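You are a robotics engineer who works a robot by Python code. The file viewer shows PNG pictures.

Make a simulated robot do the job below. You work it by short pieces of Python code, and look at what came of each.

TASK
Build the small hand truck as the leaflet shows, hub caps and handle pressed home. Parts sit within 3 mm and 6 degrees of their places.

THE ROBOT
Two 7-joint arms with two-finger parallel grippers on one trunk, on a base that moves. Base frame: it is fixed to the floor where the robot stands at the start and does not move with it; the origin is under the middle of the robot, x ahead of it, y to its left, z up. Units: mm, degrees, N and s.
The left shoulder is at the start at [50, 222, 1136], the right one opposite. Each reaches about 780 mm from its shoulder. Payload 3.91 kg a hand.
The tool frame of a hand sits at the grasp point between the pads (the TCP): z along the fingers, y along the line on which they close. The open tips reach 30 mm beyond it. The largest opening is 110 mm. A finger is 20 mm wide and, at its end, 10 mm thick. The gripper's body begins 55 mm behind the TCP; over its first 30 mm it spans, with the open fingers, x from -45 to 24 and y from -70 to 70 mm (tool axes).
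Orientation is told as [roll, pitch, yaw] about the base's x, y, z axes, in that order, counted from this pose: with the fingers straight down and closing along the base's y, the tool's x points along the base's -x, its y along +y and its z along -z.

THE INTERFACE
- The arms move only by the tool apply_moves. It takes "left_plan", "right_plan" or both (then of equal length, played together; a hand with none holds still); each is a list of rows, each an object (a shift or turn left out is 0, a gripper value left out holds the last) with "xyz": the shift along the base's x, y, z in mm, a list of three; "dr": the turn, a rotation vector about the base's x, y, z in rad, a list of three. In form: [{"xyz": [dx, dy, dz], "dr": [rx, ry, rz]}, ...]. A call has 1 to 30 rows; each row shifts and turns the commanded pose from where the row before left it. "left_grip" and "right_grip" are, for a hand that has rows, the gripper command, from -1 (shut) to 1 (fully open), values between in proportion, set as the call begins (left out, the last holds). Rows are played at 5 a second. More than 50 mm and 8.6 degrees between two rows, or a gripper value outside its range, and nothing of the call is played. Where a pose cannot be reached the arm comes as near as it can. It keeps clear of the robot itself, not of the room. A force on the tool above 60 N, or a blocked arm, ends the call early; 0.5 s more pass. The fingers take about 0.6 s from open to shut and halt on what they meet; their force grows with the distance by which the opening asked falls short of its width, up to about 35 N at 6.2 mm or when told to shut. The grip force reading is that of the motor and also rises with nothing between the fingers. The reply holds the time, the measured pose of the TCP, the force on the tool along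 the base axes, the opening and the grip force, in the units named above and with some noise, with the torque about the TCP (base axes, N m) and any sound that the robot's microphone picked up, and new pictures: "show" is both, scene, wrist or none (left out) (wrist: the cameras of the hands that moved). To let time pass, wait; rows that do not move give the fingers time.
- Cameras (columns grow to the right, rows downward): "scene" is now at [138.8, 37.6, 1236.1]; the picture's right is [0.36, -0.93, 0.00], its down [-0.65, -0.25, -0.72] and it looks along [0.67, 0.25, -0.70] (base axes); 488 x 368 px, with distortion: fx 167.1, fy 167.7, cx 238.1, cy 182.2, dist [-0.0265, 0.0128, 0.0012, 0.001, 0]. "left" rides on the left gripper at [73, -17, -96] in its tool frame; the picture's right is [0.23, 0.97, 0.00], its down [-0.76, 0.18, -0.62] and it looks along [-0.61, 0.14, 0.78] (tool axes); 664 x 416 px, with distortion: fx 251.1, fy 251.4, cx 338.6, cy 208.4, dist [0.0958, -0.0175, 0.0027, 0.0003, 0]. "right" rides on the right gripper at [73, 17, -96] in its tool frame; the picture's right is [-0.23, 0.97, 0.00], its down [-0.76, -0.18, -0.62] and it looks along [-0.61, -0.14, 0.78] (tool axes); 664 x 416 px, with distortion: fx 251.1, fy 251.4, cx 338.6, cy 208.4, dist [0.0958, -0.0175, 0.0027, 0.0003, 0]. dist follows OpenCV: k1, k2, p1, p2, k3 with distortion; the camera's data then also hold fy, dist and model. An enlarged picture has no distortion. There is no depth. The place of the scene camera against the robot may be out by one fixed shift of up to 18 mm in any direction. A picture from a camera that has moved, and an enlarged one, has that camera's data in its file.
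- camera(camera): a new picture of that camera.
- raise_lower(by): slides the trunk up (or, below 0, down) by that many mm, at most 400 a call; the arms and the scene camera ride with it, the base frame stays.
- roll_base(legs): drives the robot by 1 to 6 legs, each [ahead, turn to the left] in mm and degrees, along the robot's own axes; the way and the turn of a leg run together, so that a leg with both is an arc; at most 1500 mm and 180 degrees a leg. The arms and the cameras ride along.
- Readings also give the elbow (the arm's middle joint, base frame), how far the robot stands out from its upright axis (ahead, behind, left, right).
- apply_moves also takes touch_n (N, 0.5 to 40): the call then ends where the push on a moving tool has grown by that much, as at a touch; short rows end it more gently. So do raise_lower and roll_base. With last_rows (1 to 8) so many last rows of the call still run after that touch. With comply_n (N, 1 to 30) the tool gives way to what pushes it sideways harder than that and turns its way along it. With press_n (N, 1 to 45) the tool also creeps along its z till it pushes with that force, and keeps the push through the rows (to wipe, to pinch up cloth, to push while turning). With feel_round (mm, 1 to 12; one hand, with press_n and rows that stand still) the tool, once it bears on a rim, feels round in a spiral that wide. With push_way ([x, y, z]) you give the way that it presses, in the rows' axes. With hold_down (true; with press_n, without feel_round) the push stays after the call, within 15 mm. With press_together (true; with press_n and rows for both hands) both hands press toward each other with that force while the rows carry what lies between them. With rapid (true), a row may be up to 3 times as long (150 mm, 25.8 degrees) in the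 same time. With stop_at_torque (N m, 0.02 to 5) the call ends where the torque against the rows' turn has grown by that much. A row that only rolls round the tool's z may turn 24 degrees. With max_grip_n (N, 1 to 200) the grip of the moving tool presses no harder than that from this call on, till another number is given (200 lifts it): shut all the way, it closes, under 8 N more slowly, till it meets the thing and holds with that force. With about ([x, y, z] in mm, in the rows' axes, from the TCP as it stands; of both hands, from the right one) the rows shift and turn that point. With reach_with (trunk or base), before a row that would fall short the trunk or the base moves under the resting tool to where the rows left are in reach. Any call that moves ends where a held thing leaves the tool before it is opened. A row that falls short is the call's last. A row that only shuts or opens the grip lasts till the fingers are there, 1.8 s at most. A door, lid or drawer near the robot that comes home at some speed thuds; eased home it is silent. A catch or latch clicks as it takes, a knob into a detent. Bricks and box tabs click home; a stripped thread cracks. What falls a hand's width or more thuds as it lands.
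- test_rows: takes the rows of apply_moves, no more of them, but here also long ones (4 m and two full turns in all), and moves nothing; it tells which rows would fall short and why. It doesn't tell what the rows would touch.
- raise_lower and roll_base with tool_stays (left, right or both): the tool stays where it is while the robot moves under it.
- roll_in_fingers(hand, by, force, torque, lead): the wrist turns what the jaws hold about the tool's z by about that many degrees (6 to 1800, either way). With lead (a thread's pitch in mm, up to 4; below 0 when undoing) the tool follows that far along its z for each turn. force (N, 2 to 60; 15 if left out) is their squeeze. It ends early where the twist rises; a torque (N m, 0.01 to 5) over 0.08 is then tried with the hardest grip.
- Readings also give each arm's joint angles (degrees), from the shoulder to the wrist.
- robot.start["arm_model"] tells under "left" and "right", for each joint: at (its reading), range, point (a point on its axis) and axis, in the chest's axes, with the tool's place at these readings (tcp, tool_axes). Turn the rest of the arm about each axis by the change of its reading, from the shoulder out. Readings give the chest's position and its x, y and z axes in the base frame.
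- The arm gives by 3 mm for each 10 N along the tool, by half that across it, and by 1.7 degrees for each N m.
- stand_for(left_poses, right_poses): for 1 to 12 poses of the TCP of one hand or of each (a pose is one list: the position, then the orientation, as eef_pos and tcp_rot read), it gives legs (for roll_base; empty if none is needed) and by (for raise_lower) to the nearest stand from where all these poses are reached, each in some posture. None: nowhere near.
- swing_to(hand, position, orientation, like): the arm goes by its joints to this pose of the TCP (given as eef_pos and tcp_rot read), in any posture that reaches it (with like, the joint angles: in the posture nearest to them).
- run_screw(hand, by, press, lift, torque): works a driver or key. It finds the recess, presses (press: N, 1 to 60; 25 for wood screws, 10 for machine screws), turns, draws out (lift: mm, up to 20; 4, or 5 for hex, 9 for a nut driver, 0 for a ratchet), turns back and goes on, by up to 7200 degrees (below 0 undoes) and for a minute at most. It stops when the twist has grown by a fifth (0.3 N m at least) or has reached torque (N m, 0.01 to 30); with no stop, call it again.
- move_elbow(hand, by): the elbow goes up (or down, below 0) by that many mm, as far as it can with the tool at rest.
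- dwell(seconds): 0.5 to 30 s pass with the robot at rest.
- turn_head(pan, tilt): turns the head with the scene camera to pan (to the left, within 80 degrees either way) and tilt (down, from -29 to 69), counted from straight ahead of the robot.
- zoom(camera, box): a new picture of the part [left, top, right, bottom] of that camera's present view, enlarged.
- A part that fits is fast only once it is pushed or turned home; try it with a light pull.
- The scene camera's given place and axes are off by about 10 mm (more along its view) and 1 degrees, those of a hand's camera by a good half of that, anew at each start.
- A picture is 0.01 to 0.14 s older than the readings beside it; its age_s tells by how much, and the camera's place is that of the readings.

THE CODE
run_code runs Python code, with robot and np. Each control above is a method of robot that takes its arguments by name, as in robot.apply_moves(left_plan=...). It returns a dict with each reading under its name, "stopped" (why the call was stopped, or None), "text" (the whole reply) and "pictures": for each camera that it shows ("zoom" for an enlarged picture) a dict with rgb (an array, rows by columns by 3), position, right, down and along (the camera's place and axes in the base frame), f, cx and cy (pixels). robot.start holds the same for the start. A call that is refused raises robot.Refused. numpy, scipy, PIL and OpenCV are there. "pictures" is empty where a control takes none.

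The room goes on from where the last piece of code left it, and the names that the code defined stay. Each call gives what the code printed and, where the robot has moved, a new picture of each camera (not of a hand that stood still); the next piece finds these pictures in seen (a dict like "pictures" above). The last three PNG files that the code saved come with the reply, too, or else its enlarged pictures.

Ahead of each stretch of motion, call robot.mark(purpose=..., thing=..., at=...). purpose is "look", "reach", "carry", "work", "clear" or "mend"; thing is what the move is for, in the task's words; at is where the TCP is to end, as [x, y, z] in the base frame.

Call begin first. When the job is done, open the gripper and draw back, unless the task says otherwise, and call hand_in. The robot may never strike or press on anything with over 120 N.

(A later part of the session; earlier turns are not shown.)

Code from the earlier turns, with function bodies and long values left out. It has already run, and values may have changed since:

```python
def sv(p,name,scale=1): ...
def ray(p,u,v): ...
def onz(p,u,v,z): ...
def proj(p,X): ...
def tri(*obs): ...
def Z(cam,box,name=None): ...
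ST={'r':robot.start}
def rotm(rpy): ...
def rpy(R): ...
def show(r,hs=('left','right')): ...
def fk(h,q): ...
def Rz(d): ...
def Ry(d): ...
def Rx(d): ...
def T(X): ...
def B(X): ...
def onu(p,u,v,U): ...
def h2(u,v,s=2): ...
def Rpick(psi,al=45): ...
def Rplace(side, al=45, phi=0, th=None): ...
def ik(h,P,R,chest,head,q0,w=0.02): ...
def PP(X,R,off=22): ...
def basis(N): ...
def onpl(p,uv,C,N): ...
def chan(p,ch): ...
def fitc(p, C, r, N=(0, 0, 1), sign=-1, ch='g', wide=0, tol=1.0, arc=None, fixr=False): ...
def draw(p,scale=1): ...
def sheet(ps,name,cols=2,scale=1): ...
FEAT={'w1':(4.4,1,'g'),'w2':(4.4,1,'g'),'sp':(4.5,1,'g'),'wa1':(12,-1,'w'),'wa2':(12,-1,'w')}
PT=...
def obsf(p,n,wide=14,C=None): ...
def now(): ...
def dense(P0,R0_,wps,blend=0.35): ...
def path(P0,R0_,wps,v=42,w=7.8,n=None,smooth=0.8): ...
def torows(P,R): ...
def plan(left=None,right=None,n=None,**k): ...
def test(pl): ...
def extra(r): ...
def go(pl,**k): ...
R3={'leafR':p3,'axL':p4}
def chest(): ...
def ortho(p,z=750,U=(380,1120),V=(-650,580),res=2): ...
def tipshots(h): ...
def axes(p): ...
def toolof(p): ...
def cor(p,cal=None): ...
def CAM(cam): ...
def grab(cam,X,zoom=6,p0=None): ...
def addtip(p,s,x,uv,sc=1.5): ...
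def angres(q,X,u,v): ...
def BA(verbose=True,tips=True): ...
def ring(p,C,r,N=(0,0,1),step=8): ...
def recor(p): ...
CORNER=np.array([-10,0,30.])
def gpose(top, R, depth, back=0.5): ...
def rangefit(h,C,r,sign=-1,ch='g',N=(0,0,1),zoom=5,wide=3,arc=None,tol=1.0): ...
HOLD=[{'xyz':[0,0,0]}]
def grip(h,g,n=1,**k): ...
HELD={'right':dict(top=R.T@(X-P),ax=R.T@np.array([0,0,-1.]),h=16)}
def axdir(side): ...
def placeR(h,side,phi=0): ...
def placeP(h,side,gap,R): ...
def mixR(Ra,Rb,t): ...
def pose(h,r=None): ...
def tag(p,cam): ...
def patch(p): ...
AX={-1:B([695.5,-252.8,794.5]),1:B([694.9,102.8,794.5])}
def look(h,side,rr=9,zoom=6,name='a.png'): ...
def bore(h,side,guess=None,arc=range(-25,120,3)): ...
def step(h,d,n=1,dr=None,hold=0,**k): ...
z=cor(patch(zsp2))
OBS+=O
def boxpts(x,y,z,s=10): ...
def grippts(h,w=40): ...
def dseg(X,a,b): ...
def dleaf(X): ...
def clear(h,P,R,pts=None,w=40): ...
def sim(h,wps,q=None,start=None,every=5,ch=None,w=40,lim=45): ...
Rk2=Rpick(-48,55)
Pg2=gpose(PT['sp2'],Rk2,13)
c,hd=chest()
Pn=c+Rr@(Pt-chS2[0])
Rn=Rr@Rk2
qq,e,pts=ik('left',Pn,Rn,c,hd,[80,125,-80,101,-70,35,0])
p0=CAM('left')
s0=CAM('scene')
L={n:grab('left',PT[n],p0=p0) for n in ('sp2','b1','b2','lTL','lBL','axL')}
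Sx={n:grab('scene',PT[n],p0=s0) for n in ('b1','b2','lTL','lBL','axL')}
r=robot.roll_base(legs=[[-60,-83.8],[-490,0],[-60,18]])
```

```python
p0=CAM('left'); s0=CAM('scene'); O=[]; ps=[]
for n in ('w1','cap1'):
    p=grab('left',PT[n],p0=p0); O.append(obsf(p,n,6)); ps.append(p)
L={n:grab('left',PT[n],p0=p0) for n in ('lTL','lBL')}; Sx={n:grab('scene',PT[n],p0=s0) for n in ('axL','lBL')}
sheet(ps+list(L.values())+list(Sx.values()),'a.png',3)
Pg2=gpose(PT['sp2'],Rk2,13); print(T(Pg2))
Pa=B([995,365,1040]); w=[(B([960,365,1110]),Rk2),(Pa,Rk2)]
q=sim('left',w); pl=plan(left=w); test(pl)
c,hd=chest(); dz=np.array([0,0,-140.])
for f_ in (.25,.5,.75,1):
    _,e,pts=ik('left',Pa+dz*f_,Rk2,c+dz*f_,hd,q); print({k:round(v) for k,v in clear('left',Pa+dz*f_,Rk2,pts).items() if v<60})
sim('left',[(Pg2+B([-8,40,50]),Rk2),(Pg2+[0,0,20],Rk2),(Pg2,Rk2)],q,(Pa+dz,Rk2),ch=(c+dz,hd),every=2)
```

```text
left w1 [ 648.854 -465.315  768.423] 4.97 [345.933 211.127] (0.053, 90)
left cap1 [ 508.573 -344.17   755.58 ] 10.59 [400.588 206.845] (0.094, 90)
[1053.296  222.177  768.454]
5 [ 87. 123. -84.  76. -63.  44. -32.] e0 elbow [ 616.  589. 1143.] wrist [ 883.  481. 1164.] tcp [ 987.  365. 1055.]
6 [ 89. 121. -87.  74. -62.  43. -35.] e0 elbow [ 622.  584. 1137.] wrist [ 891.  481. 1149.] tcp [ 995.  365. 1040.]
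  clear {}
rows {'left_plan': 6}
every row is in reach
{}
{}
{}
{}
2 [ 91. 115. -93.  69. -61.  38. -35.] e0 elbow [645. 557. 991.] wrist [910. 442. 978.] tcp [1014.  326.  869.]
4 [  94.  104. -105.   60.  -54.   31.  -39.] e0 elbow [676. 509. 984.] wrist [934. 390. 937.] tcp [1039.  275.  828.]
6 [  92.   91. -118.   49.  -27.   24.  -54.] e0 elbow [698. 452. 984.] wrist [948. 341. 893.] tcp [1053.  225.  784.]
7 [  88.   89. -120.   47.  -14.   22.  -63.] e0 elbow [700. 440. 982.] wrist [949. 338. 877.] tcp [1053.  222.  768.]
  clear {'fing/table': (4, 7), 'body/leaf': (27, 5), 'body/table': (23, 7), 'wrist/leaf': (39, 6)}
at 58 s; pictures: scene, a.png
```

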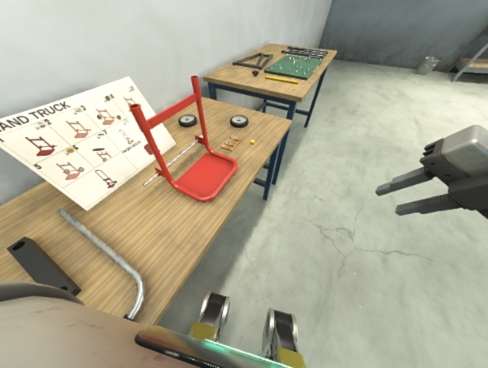

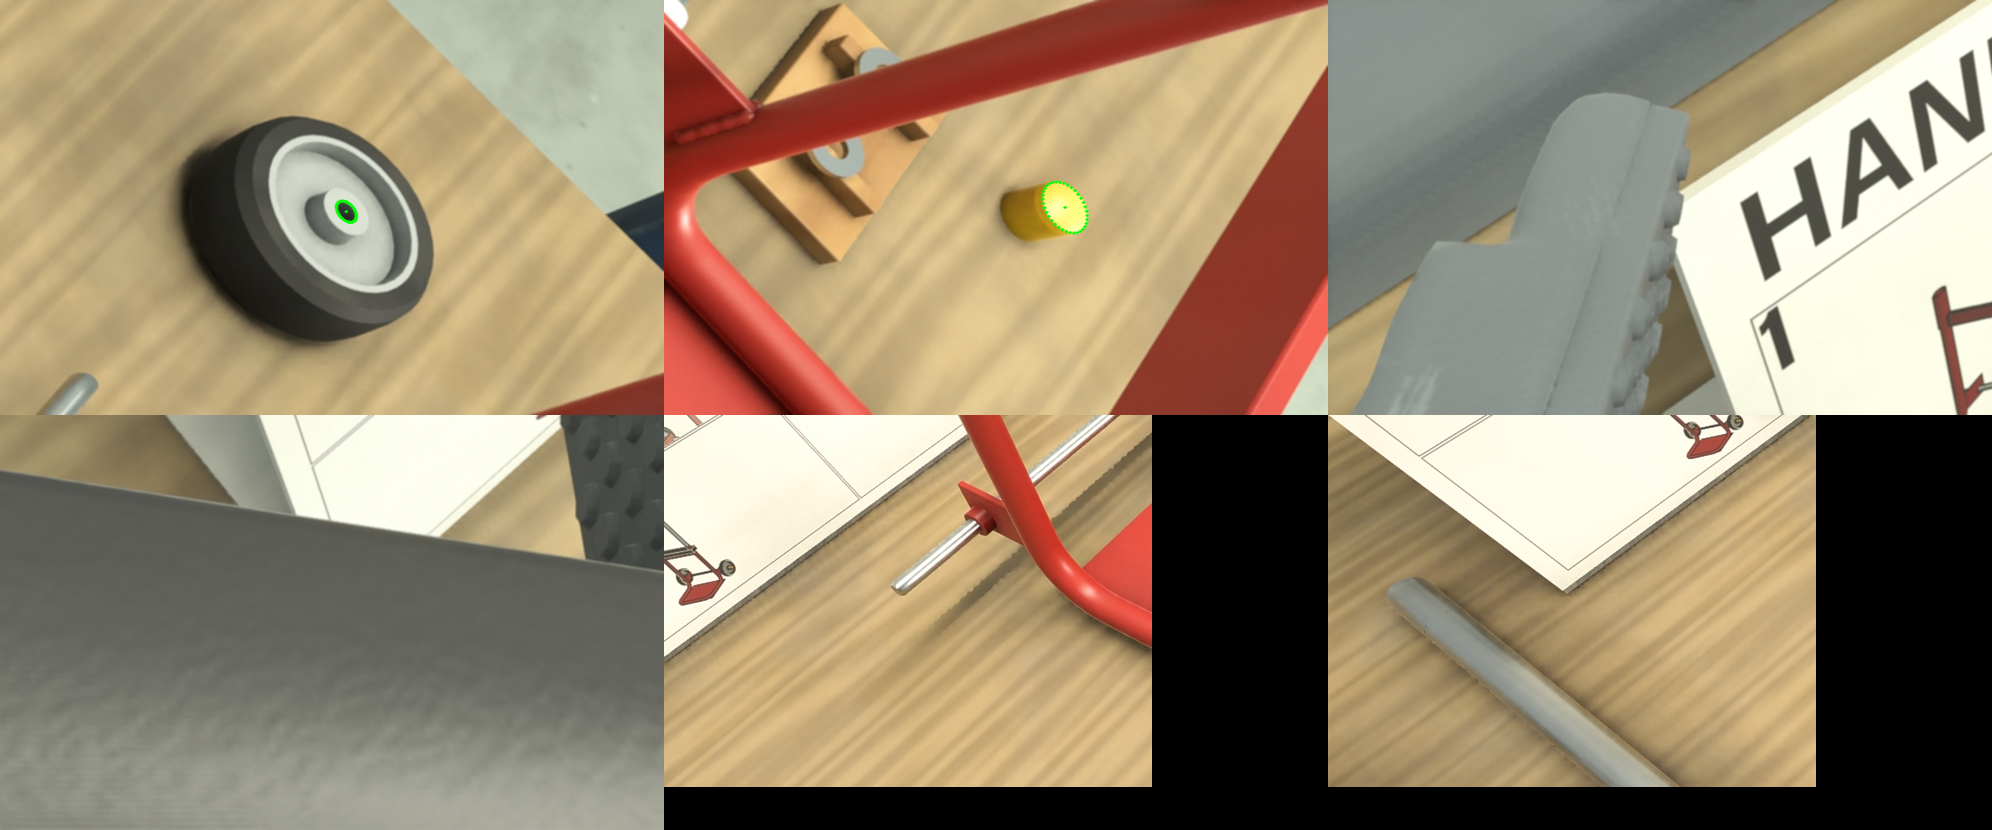

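```python
OBS+=O+[(Sx['axL'],'axL',235,175),(Sx['lBL'],'lBL',237.5,175)]
r=go(pl)
r=robot.raise_lower(by=-140); ST['r']=r; extra(r); show(r,['left']); print(T(r['chest position']),T(r['left_elbow']))
p=grab('left',PT['sp2']); o=obsf(p,'sp2',6); sheet([p],'a.png')
```

```text
t 59.8 stopped: None
  left [841.4, 645.0, 1041.9] [-0.2, 55.0, 149.0] F [-1.0, 0.4, 0.6] T [0.02, 0.01, -0.01] w 40.6 gf 0.0 q [87.2, 121.1, -86.2, 73.3, -60.6, 42.7, -35.5]
t 62.2 stopped: None
  left [841.1, 644.3, 901.7] [-0.3, 55.0, 149.0] F [0.0, 1.1, -1.2] T [-0.03, 0.03, 0.04] w 40.6 gf 0.1 q [88.2, 121.2, -86.2, 73.6, -62.0, 43.1, -34.8]
[181.653 357.242 993.8  ] [ 621.973  584.901 1000.   ]
left sp2 [1063.261  209.72   756.055] 5.13 [335.767 216.421] (0.001, 90)
at 62 s; pictures: scene, right, left, a.png
```

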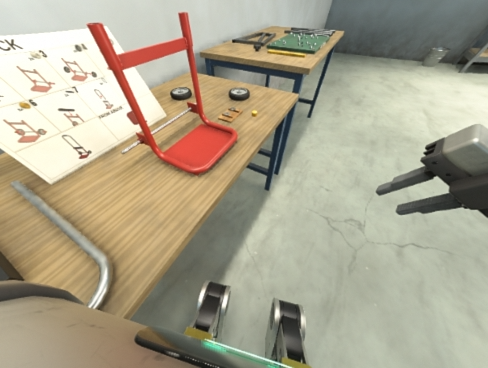

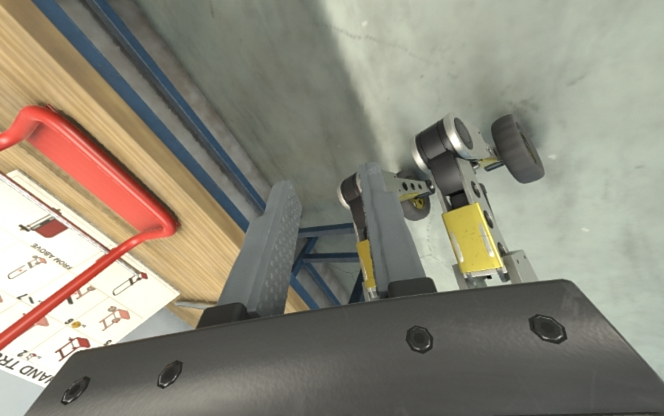

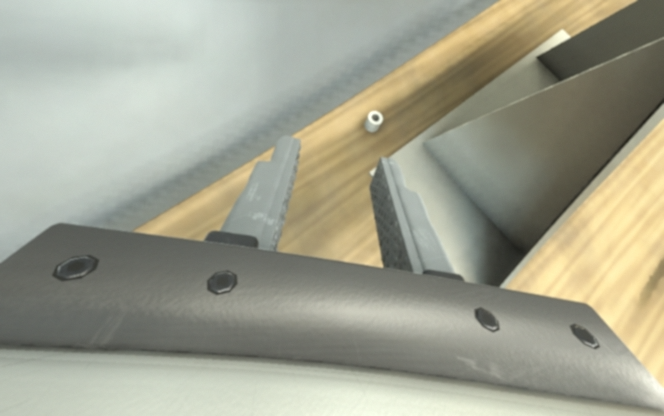

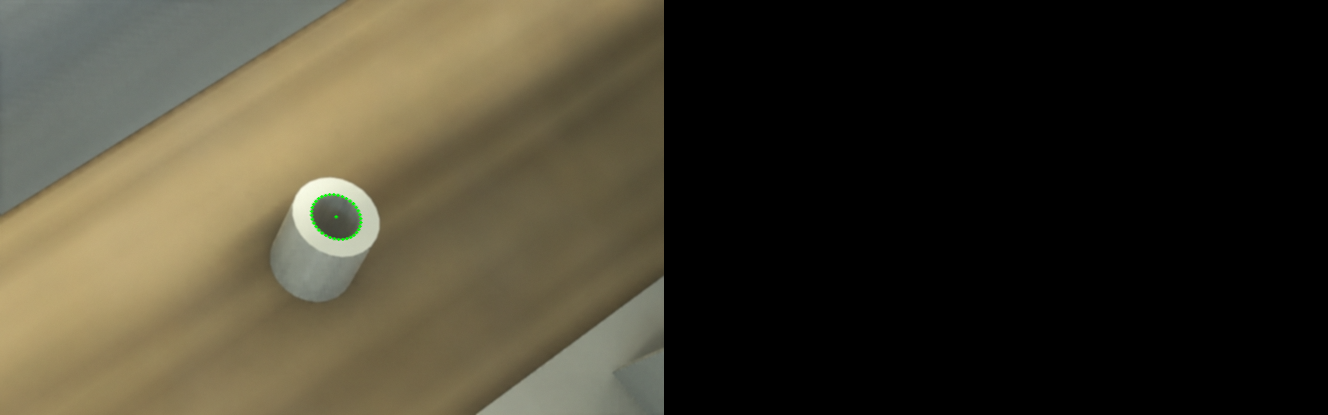

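```python
OBS.append(o); BA()
p0=CAM('left'); print('rib',T(onz(p0,425,140,742)),T(onz(p0,524,252,742)),'foot',T(onz(p0,370,173,742)))
Pg2=gpose(PT['sp2'],Rk2,13)
w=[(Pg2+B([2,55,50]),Rk2),(Pg2+B([0,0,16]),Rk2,25)]
sim('left',w); pl=plan(left=w); pl['left_plan']+=HOLD; test(pl)
```

```text
res right 28.4 sp [0.9  0.37 0.03]
  res left 50.4 lBL [ 0.4  -1.33  0.66]
  res scene 50.4 lBL [ 1.7  -0.09  1.6 ]
  res scene 50.4 axL [1.55 1.33 2.16]
  res scene 58.1 axL [-2.87 -0.14 -2.89]
  res scene 58.1 lBL [-2.14  2.47 -2.55]
cost 80.7 267 g [-0.248  0.765  0.026]
left [ 0.29  3.94  9.05  0.14  0.21 -0.14]
right [ 4.37 -7.22  5.68  0.39  0.45  0.6 ]
scene [-7.13  3.3  -3.2   0.3  -0.76 -0.43 -4.21  8.61 -4.25]
axL [694.9 103.5 794.3]; b1 [632.9 411.4 760.9]; b2 [854.1 412.9 761.8]; cap1 [ 510.8 -343.   756.3]; cap2 [ 947.7 -208.3  765.7]; lBL [827.  257.  745.2]; lTL [ 977.7  256.4 1004.6]; sp [ 452.1 -464.7  755. ]; sp2 [1064.   209.7  756.7]; w1 [ 650.7 -462.4  768.8]; w2 [ 896.8 -333.9  767.5]; wa1 [ 596.3 -272.6  758.3]; wa2 [ 597.9 -317.6  758.2]; 
rib [1006.734  165.552  742.   ] [830.541 171.972 742.   ] foot [1015.983  255.907  742.   ]
5 [  97.   96. -116.   51.  -38.   28.  -50.] e0 elbow [689. 475. 983.] wrist [949. 370. 913.] tcp [1053.  254.  804.]
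7 [  95.   91. -121.   49.  -28.   24.  -54.] e0 elbow [697. 451. 984.] wrist [948. 339. 894.] tcp [1052.  223.  785.]
  clear {'fing/table': (21, 7), 'body/leaf': (35, 5), 'body/table': (39, 7), 'wrist/leaf': (37, 7)}
rows {'left_plan': 8}
every row is in reach
at 62 s; pictures: scene
```

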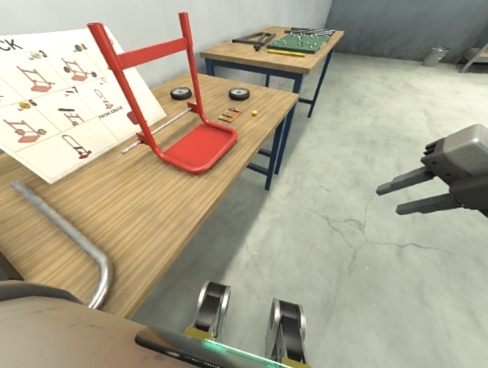

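```python
r=go(pl); print(T(r['left_elbow']))
P,R=pose('left'); print('err',T(P-Pg2-[0,0,16]))
X,p,uv,C2=rangefit('left',PT['sp2'],9.03); print('in tool',R.T@(X-P)); OBS.append((p,'sp2',*uv))
sheet([p],'a.png')
for o in OBS:
    if o[0]['cam']=='scene': o[0]['hd']=0
def tag(p,cam):
    p['cam']=cam; p['hd']=0; p['t']=ST['r']['time']
    if cam!='scene':
        p['w']=ST['r'][cam+'_grip_width']; P,R=toolof(p); p['position']=np.array(p['position'])+pose(cam)[0]-P
    return cor(p)
BA()
```

```text
t 63.9 stopped: None
  left [940.0, 528.4, 787.3] [0.2, 54.9, 149.7] F [-0.7, 0.3, -0.1] T [0.01, -0.01, 0.03] w 40.6 gf 0.0 q [96.3, 90.9, -122.0, 48.6, -28.2, 24.0, -53.5]
[696.518 450.975 985.3  ]
err [2.869 1.596 2.161]
fit [1064.32  208.59  756.74] r 9.025 (0.002, 86) -> by size [1064.33  208.56  756.66]
in tool [-14.332   3.768  32.905]
  res right 27.5 sp [-0.92 -0.38 -0.01]
  res right 28.4 sp [0.78 0.3  0.03]
cost 35.2 270 g [-0.23   0.804 -0.366]
left [ 0.49  4.65  7.74  0.24  0.07 -0.02]
right [ 4.32 -6.94  5.37  0.4   0.45  0.58]
scene [-5.66  3.87  0.05  0.16 -0.86 -0.37 -8.29  8.73  2.14]
axL [693.4 104.9 793.3]; b1 [631.4 412.5 764.9]; b2 [851.9 413.7 765.3]; cap1 [ 510.7 -342.5  755.6]; cap2 [ 947.5 -208.4  765.7]; lBL [825.2 259.2 745.2]; lTL [ 975.3  256.8 1006.7]; sp [ 451.8 -465.   755. ]; sp2 [1064.3  209.   756. ]; w1 [ 651.  -462.5  768.7]; w2 [ 896.7 -333.7  768.3]; wa1 [ 596.2 -272.1  758.3]; wa2 [ 597.8 -317.3  758.3];
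at 64 s; pictures: scene, left, a.png
```

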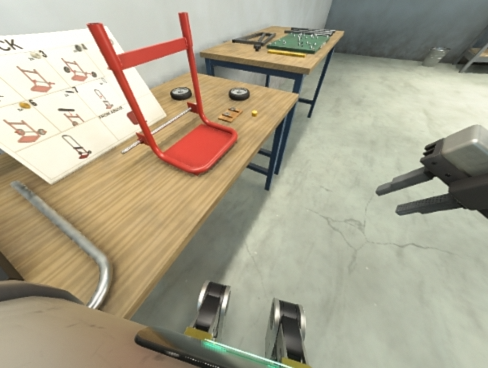

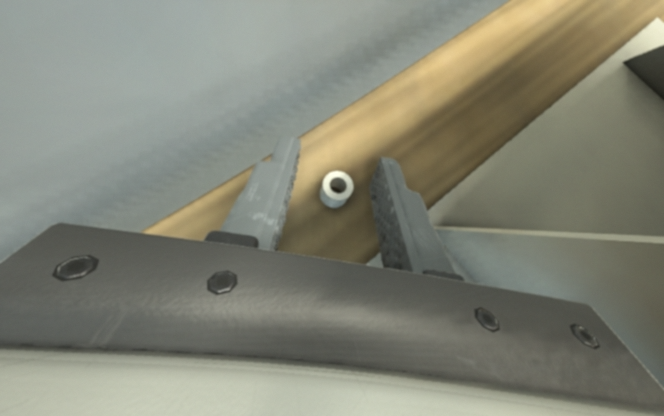

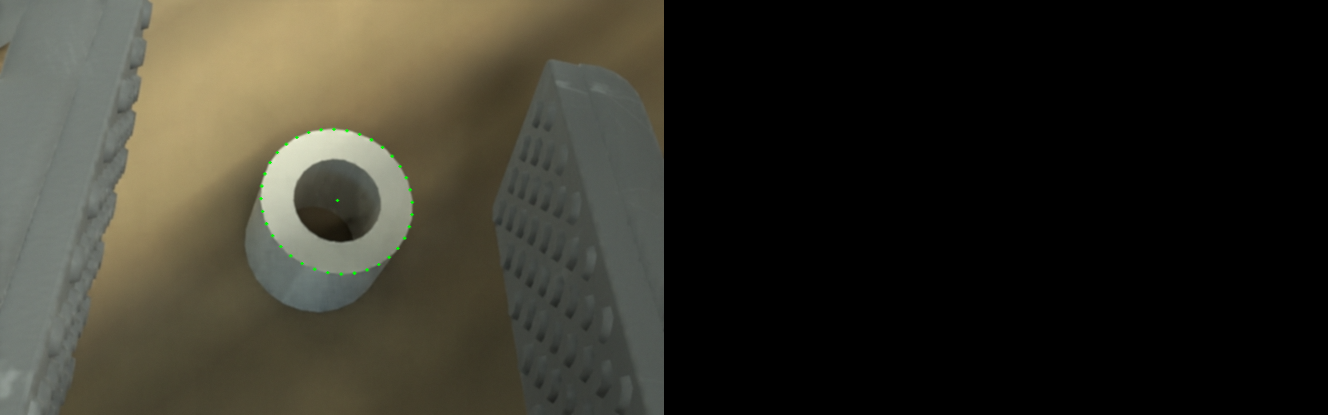

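```python
Pcmd=Pg2+[0,0,16]
Pg2=gpose(B([1064.3,208.8,756.6]),Rk2,13.3)
r=step('left',T(Pg2-Pcmd),3,hold=1,touch_n=5)
P,R=pose('left'); print('err',T(P-Pg2))
X,p,uv,C2=rangefit('left',PT['sp2'],9.03); print('in tool',R.T@(X-P),'corner',T(P+R@CORNER-X))
sheet([p],'a.png')
```

```text
t 65.0 stopped: None
  left [940.2, 525.9, 769.3] [0.1, 54.9, 149.6] F [-0.2, -0.1, -0.9] T [0.03, 0.0, -0.01] w 40.6 gf 0.0 q [92.3, 88.4, -124.6, 46.6, -14.2, 22.5, -62.9]
  moved [ -0.6  -2.4 -18. ] F [-0.2 -0.  -0.9]
err [2.027 0.088 0.601]
fit [1063.58  209.84  755.99] r 9.103 (0.002, 90) -> by size [1063.38  210.25  756.96]
in tool [-1.273  1.321 19.655] corner [  3.284  -1.673 -13.089]
at 65 s; pictures: scene, left, a.png
```

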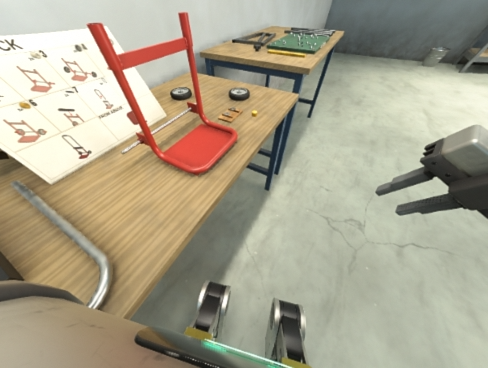

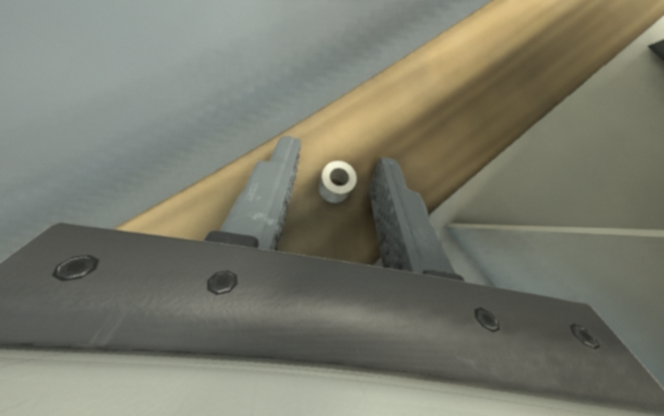

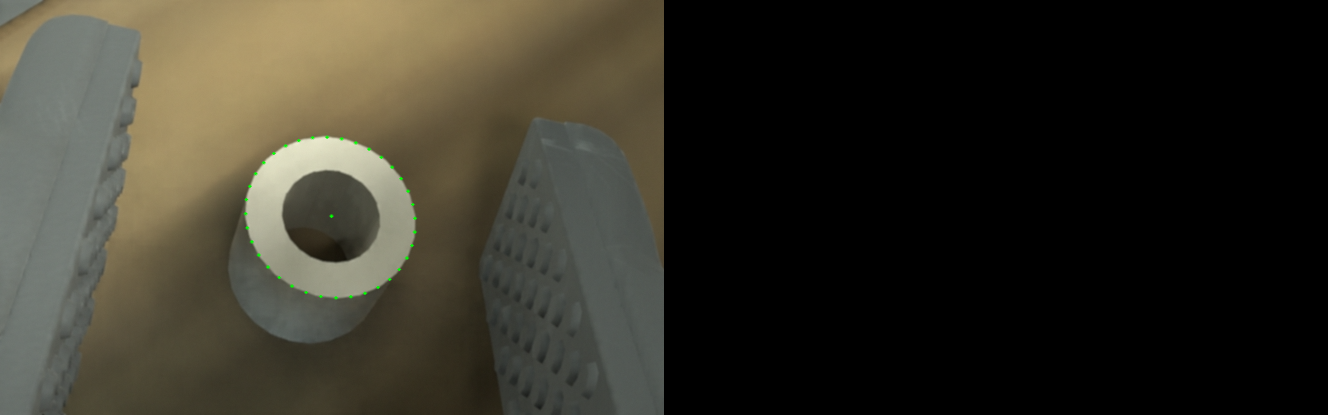

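```python
r=grip('left',-1)
def sethold(h,C,rr,hh,**k):
    P,R=pose(h); X,p,uv,_=rangefit(h,C,rr,**k); HELD[h]=dict(top=R.T@(X-P),ax=R.T@np.array([0,0,-1.]),h=hh); print(HELD[h]); return p
p=sethold('left',PT['sp2'],9.03,16); sheet([p],'a.png')
AX[1]=B([693.8,104.3,792.8]); AX[-1]=B([695.7,-252.5,792.6])
Rl=placeR('left',1); Pl=placeP('left',1,40,Rl); P,R=pose('left')
w=[(P+[0,0,22],R,25),(P+B([2,55,55]),R),(B([985,365,870]),R),(B([810,340,880]),mixR(R,Rl,.5)),(Pl,Rl)]
sim('left',w,w=18,every=4); pl=plan(left=w); pl['left_plan']+=HOLD; test(pl)
```

```text
t 65.6 stopped: None
  left [940.1, 525.9, 769.2] [0.1, 54.9, 149.6] F [0.1, -0.4, 0.5] T [-0.02, 0.02, -0.02] w 16.8 gf 35.1 q [92.3, 88.4, -124.6, 46.6, -14.2, 22.5, -62.9]
fit [1064.83  210.81  755.99] r 9.102 (0.003, 69) -> by size [1064.62  211.21  756.94]
{'top': array([-1.085, -0.292, 19.784]), 'ax': array([-0.818, -0.001,  0.575]), 'h': 16}
4 [ 89. 109. -99.  62. -51.  33. -42.] e0 elbow [662. 533. 993.] wrist [926. 424. 950.] tcp [1030.  309.  841.]
8 [ 68. 129. -87.  89. -55.  28. -13.] e0 elbow [ 597.  598. 1057.] wrist [844. 463. 993.] tcp [947. 360. 872.]
12 [ 45. 139. -79. 106. -48.  22.  24.] e0 elbow [ 568.  576. 1146.] wrist [ 786.  436. 1020.] tcp [876. 349. 876.]
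16 [ 33. 147. -75. 117. -34.  23.  48.] e0 elbow [ 543.  547. 1197.] wrist [ 743.  413. 1037.] tcp [807. 333. 877.]
20 [ 19. 144. -65. 122. -18.  19.  73.] e0 elbow [ 571.  495. 1213.] wrist [ 725.  352. 1015.] tcp [759. 266. 849.]
24 [ 10. 137. -55. 125.  -3.  14.  93.] e0 elbow [ 607.  461. 1199.] wrist [704. 300. 980.] tcp [711. 198. 819.]
26 [  7. 133. -51. 126.   3.  10.  99.] e0 elbow [ 623.  452. 1186.] wrist [693. 282. 964.] tcp [694. 173. 808.]
  clear {'fing/table': (17, 1), 'body/leaf': (35, 2), 'body/table': (36, 1), 'wrist/leaf': (38, 1)}
rows {'left_plan': 27}
every row is in reach
at 66 s; pictures: scene, left, a.png
```

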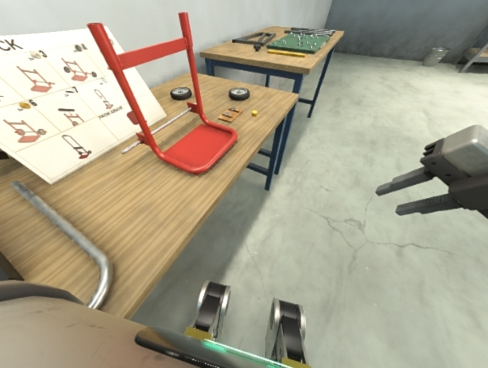

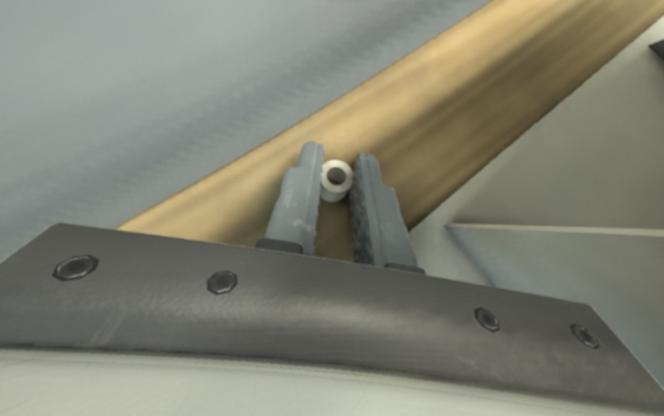

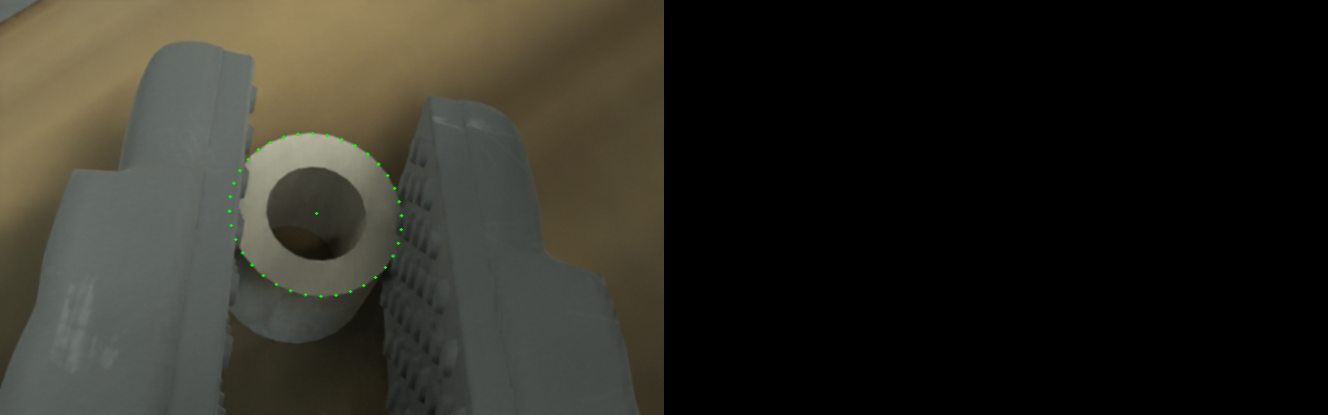

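```python
robot.mark(purpose='carry',thing='second spacer',at=list(placeP('left',1,-60,Rl).round()))
r=go(pl); print(T(r['left_elbow']))
p,p2=look('left',1,zoom=5)
```

```text
t 71.6 stopped: None
  left [608.3, 371.3, 808.5] [0.2, -35.1, -72.5] F [0.0, -0.3, -0.7] T [-0.03, -0.04, -0.01] w 16.8 gf 35.8 q [9.7, 132.1, -51.2, 127.1, -11.4, 9.5, 112.8]
[ 625.251  460.918 1181.1  ]
front-tip [-2.71 41.05  0.14] axis [ 0.004 -1.     0.   ]
at 72 s; pictures: scene, left, a.png
```

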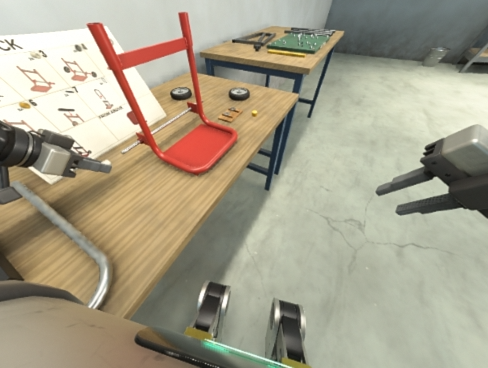

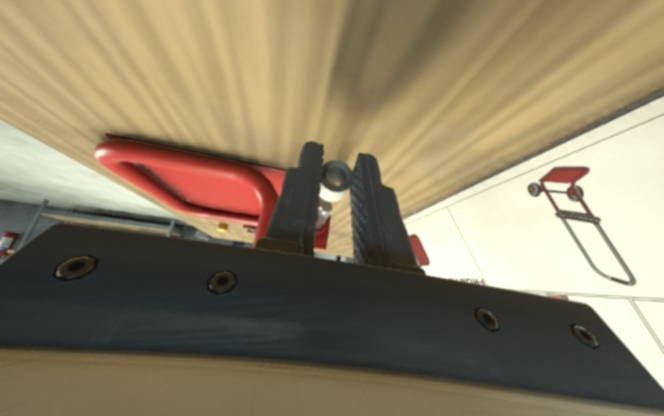

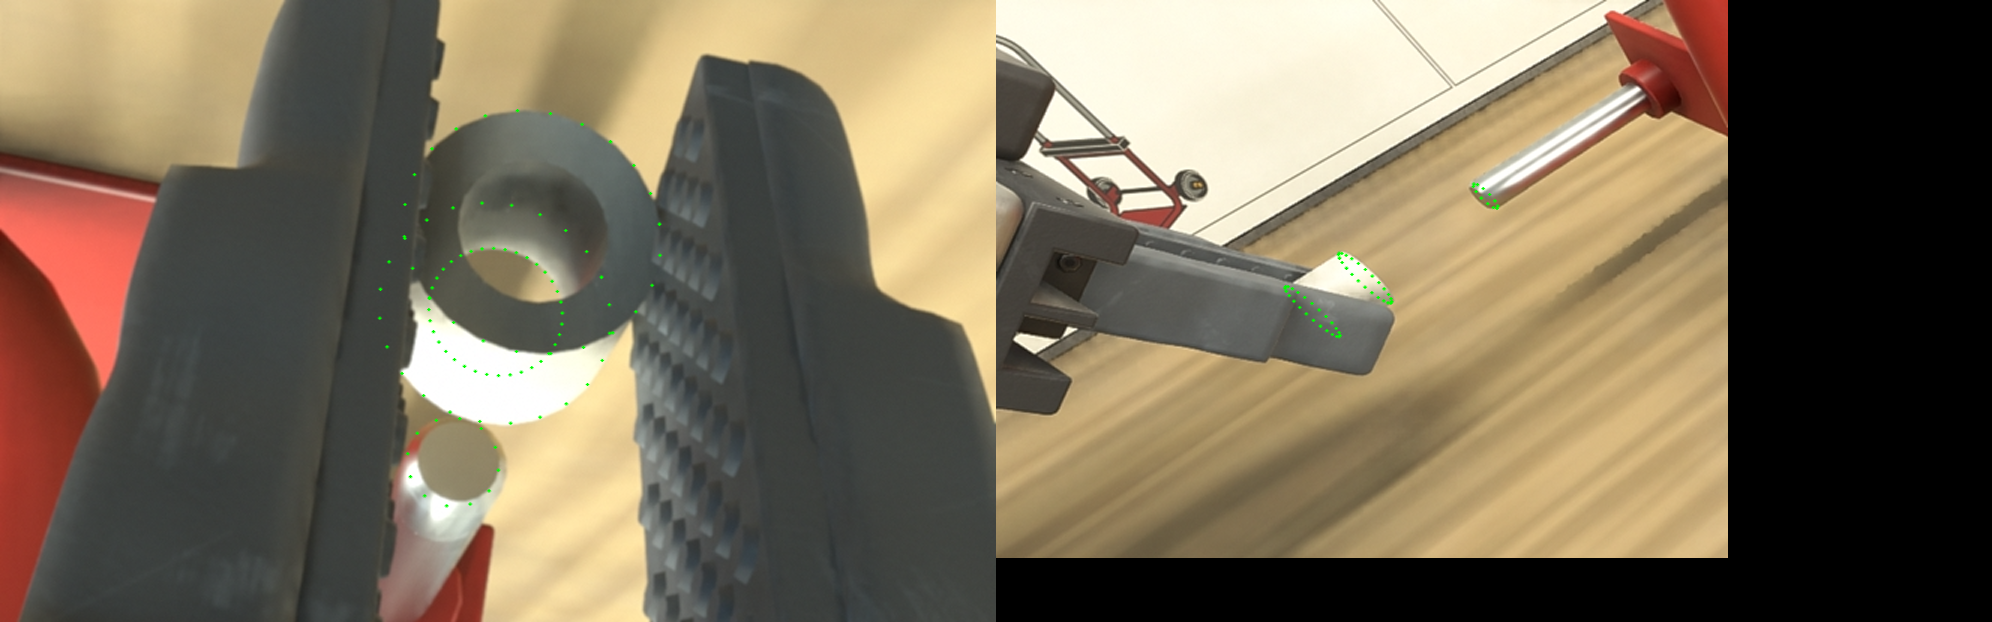

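```python
N1=axdir(1); X=onpl(p,h2(460,460,1.5),AX[1],N1)[0]; print(T(X)); OBS.append((p,'axL',*h2(460,460,1.5))); AX[1]=X
def front(h): P,R=pose(h); H=HELD[h]; return P+R@(H['top']+H['ax']*H['h'])
d=T(AX[1]-N1*3-front('left')); d[0]-=1.3; print(d)
r=step('left',d,5,hold=1)
p,p2=look('left',1)
sv(p['rgb'][110:260,230:430],'b.png',4)
```

```text
[694.484 104.304 792.522]
[  2.08  -38.042  -0.415]
t 73.0 stopped: None
  left [623.1, 335.4, 806.2] [0.3, -35.1, -72.5] F [0.0, 1.0, -0.3] T [-0.03, 0.01, 0.02] w 16.8 gf 35.7 q [-1.4, 131.3, -39.4, 123.1, -9.1, 7.8, 116.2]
  moved [  3.5 -38.7  -2.3] F [ 0.3  1.  -0.3]
front-tip [ 0.11  2.36 -1.89] axis [ 0.005 -1.     0.   ]
at 73 s; pictures: scene, left, a.png, b.png
```

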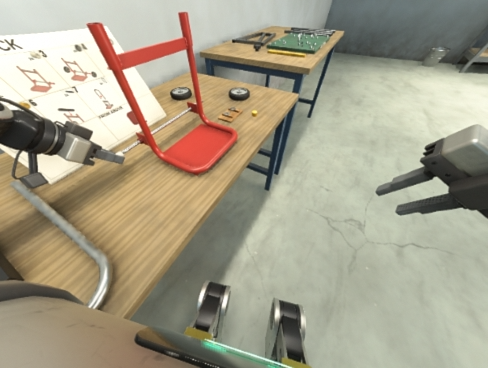

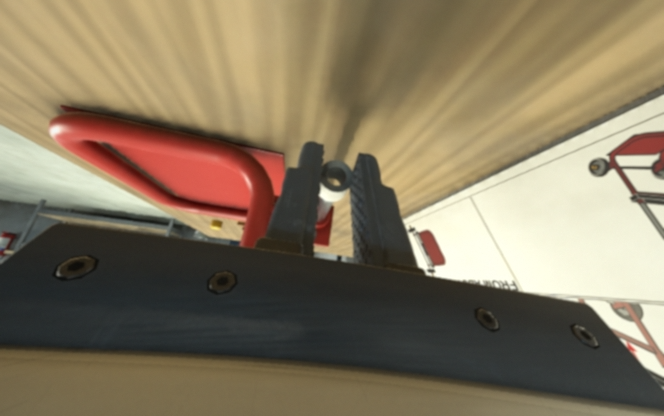

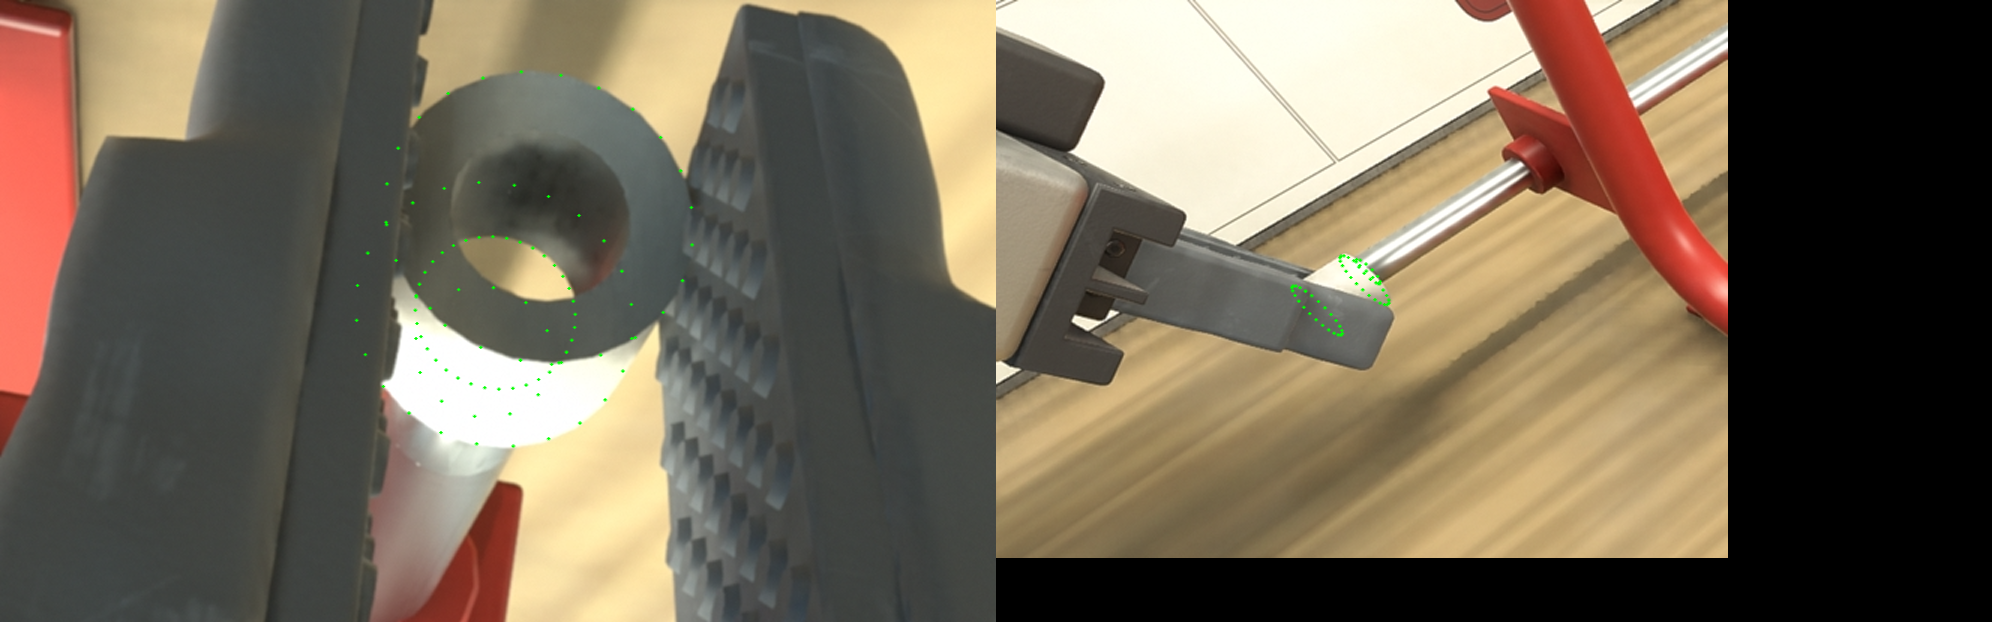

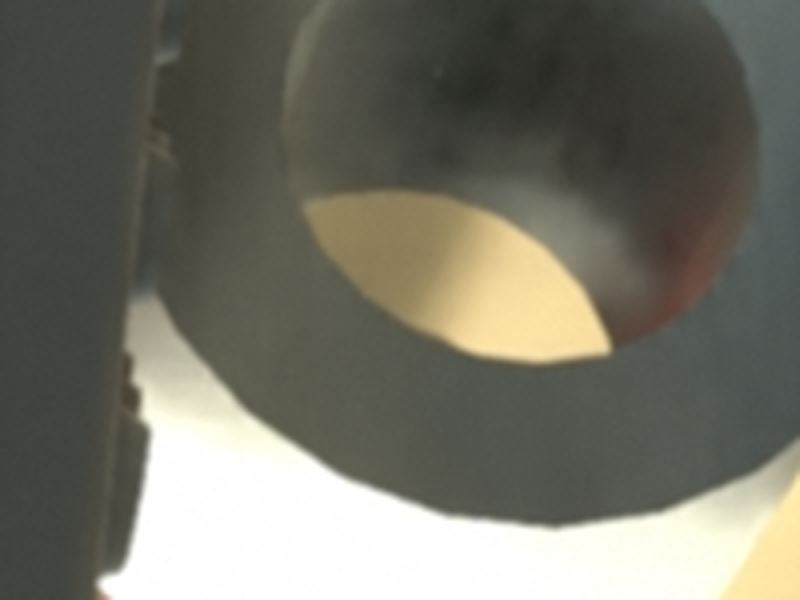

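```python
r=step('left',[0,-0.3,1.7],2,hold=1)
def axline(p,side,rr=4.8,L=(0,60)):
    N=axdir(side); out=[]
    for t in np.linspace(*L,13):
        C=AX[side]+N*t; n=np.cross(N,C-p['position']); n/=np.linalg.norm(n); out+=[C+n*rr,C-n*rr]
    p.setdefault('ov',[]).append(proj(p,out))
def look(h,side,rr=9,zoom=6,name='a.png',cams=('scene',),sz=6):
    P,R=pose(h); H=HELD[h]; N=axdir(side); t=P+R@H['top']; f=t+R@H['ax']*H['h']; print('front-tip',T(f-AX[side]).round(2),'axis',T(R@H['ax']))
    ps=[grab(h,f,zoom)]+[grab(c,f,sz) for c in cams]
    for q in ps: ring(q,AX[side],4.0,N,20); ring(q,f,rr,N,15); axline(q,side)
    ring(ps[0],t,rr,N,15)
    sheet(ps,name,2,1.5); return ps
p,p2=look('left',1)
```

```text
t 73.6 stopped: None
  left [623.6, 334.5, 809.6] [0.3, -35.1, -72.5] F [-1.0, -0.3, 0.3] T [0.04, -0.05, 0.0] w 16.8 gf 35.2 q [-1.1, 131.6, -39.4, 123.1, -8.9, 8.2, 116.3]
  moved [ 0.2 -1.   3.4] F [-1.   0.   0.3]
front-tip [0.32 1.36 1.51] axis [ 0.005 -1.     0.   ]
at 74 s; pictures: scene, a.png
```

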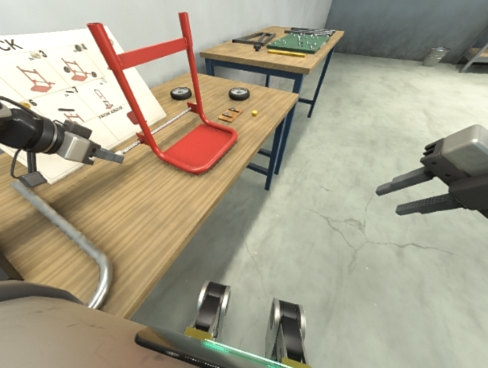

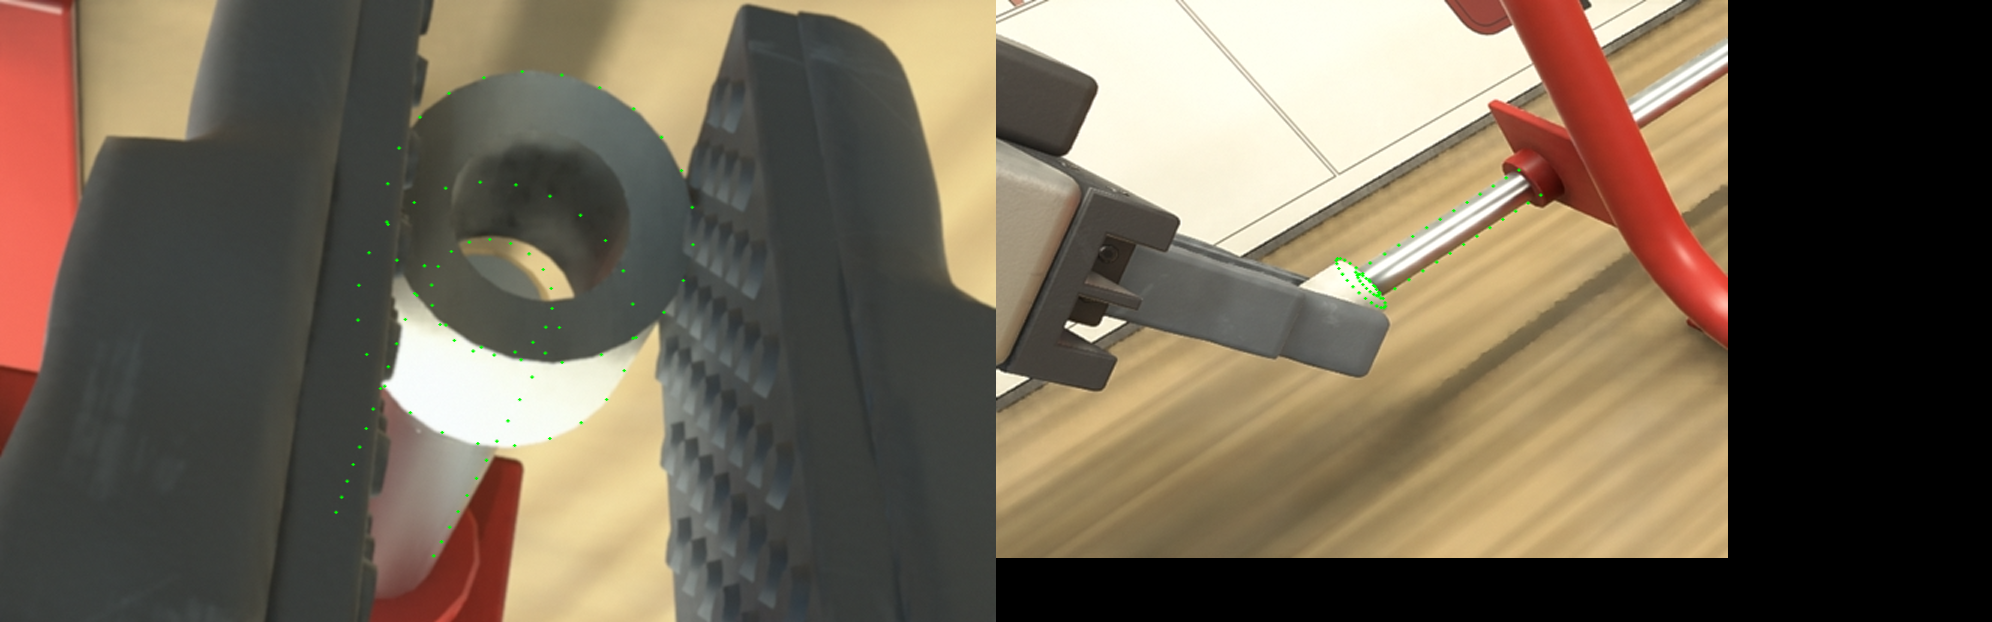

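```python
def rows(h,ds,**k):
    P0=pose(h)[0]; r=go({h+'_plan':[{'xyz':[float(x) for x in B(d)]} for d in ds]},**k); print('  moved',T(pose(h)[0]-P0).round(1),'F',T(r[h+'_force']).round(1)); return r
r=rows('left',[[-0.7,-0.2,-0.9],[0,-0.6,0],[0,-1,0],[0,-1.2,0],[0,-1.5,0],[0,-2,0],[0,-2.5,0],[0,-3,0]],touch_n=4)
p,p2=look('left',1)
```

```text
>> stopped in row 5 (left hand): the force on the tool changed by as much as was asked; the commanded pose now lies on the row's line, as far along as the tool got
t 75.2 stopped: stopped in row 5 (left hand): the force on the tool changed by as much as was asked; the commanded pose now lies on the row's line, as far along as the tool got
  left [622.8, 334.4, 808.3] [0.3, -35.1, -72.5] F [0.0, -0.3, 0.4] T [-0.01, 0.01, 0.0] w 16.8 gf 34.9 q [-1.4, 131.6, -39.1, 123.1, -8.8, 7.9, 116.3]
  moved [-0.8  0.1 -1.3] F [-0.1 -0.3  0.4]
front-tip [-0.47  1.5   0.21] axis [ 0.005 -1.     0.   ]
at 75 s; pictures: scene, a.png
```

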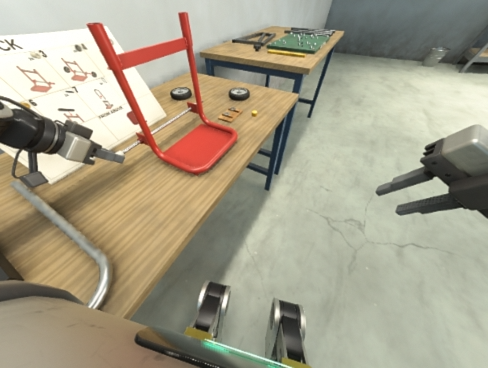

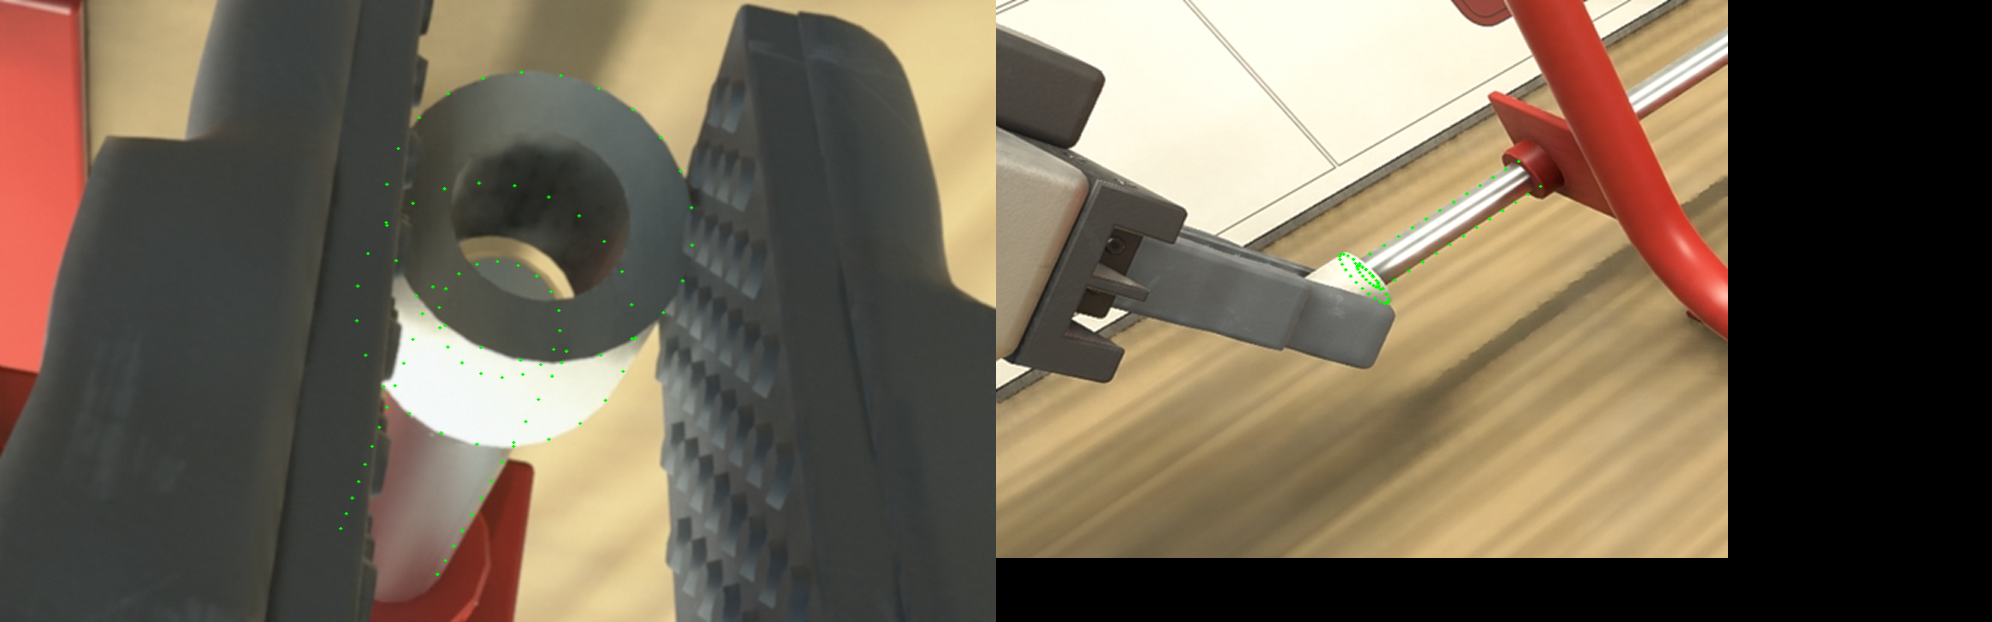

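```python
r=rows('left',[[0.7,-0.2,-0.3],[0,-0.3,0],[0,-0.6,0],[0,-1,0],[0,-1.2,0],[0,-1.5,0],[0,-2,0],[0,-2,0]],touch_n=5)
p,p2=look('left',1)
```

```text
>> stopped in row 4 (left hand): the force on the tool changed by as much as was asked; the commanded pose now lies on the row's line, as far along as the tool got
t 76.5 stopped: stopped in row 4 (left hand): the force on the tool changed by as much as was asked; the commanded pose now lies on the row's line, as far along as the tool got
  left [622.8, 334.5, 808.1] [0.2, -35.3, -72.5] F [0.0, 0.8, 2.7] T [-0.01, -0.06, -0.02] w 16.8 gf 34.6 q [-1.4, 131.4, -39.2, 123.2, -8.7, 7.8, 116.1]
  moved [ 0.   0.1 -0.2] F [0.2 0.8 2.7]
front-tip [-0.49  1.54  0.11] axis [ 0.004 -1.     0.003]
at 76 s; pictures: scene, a.png
```

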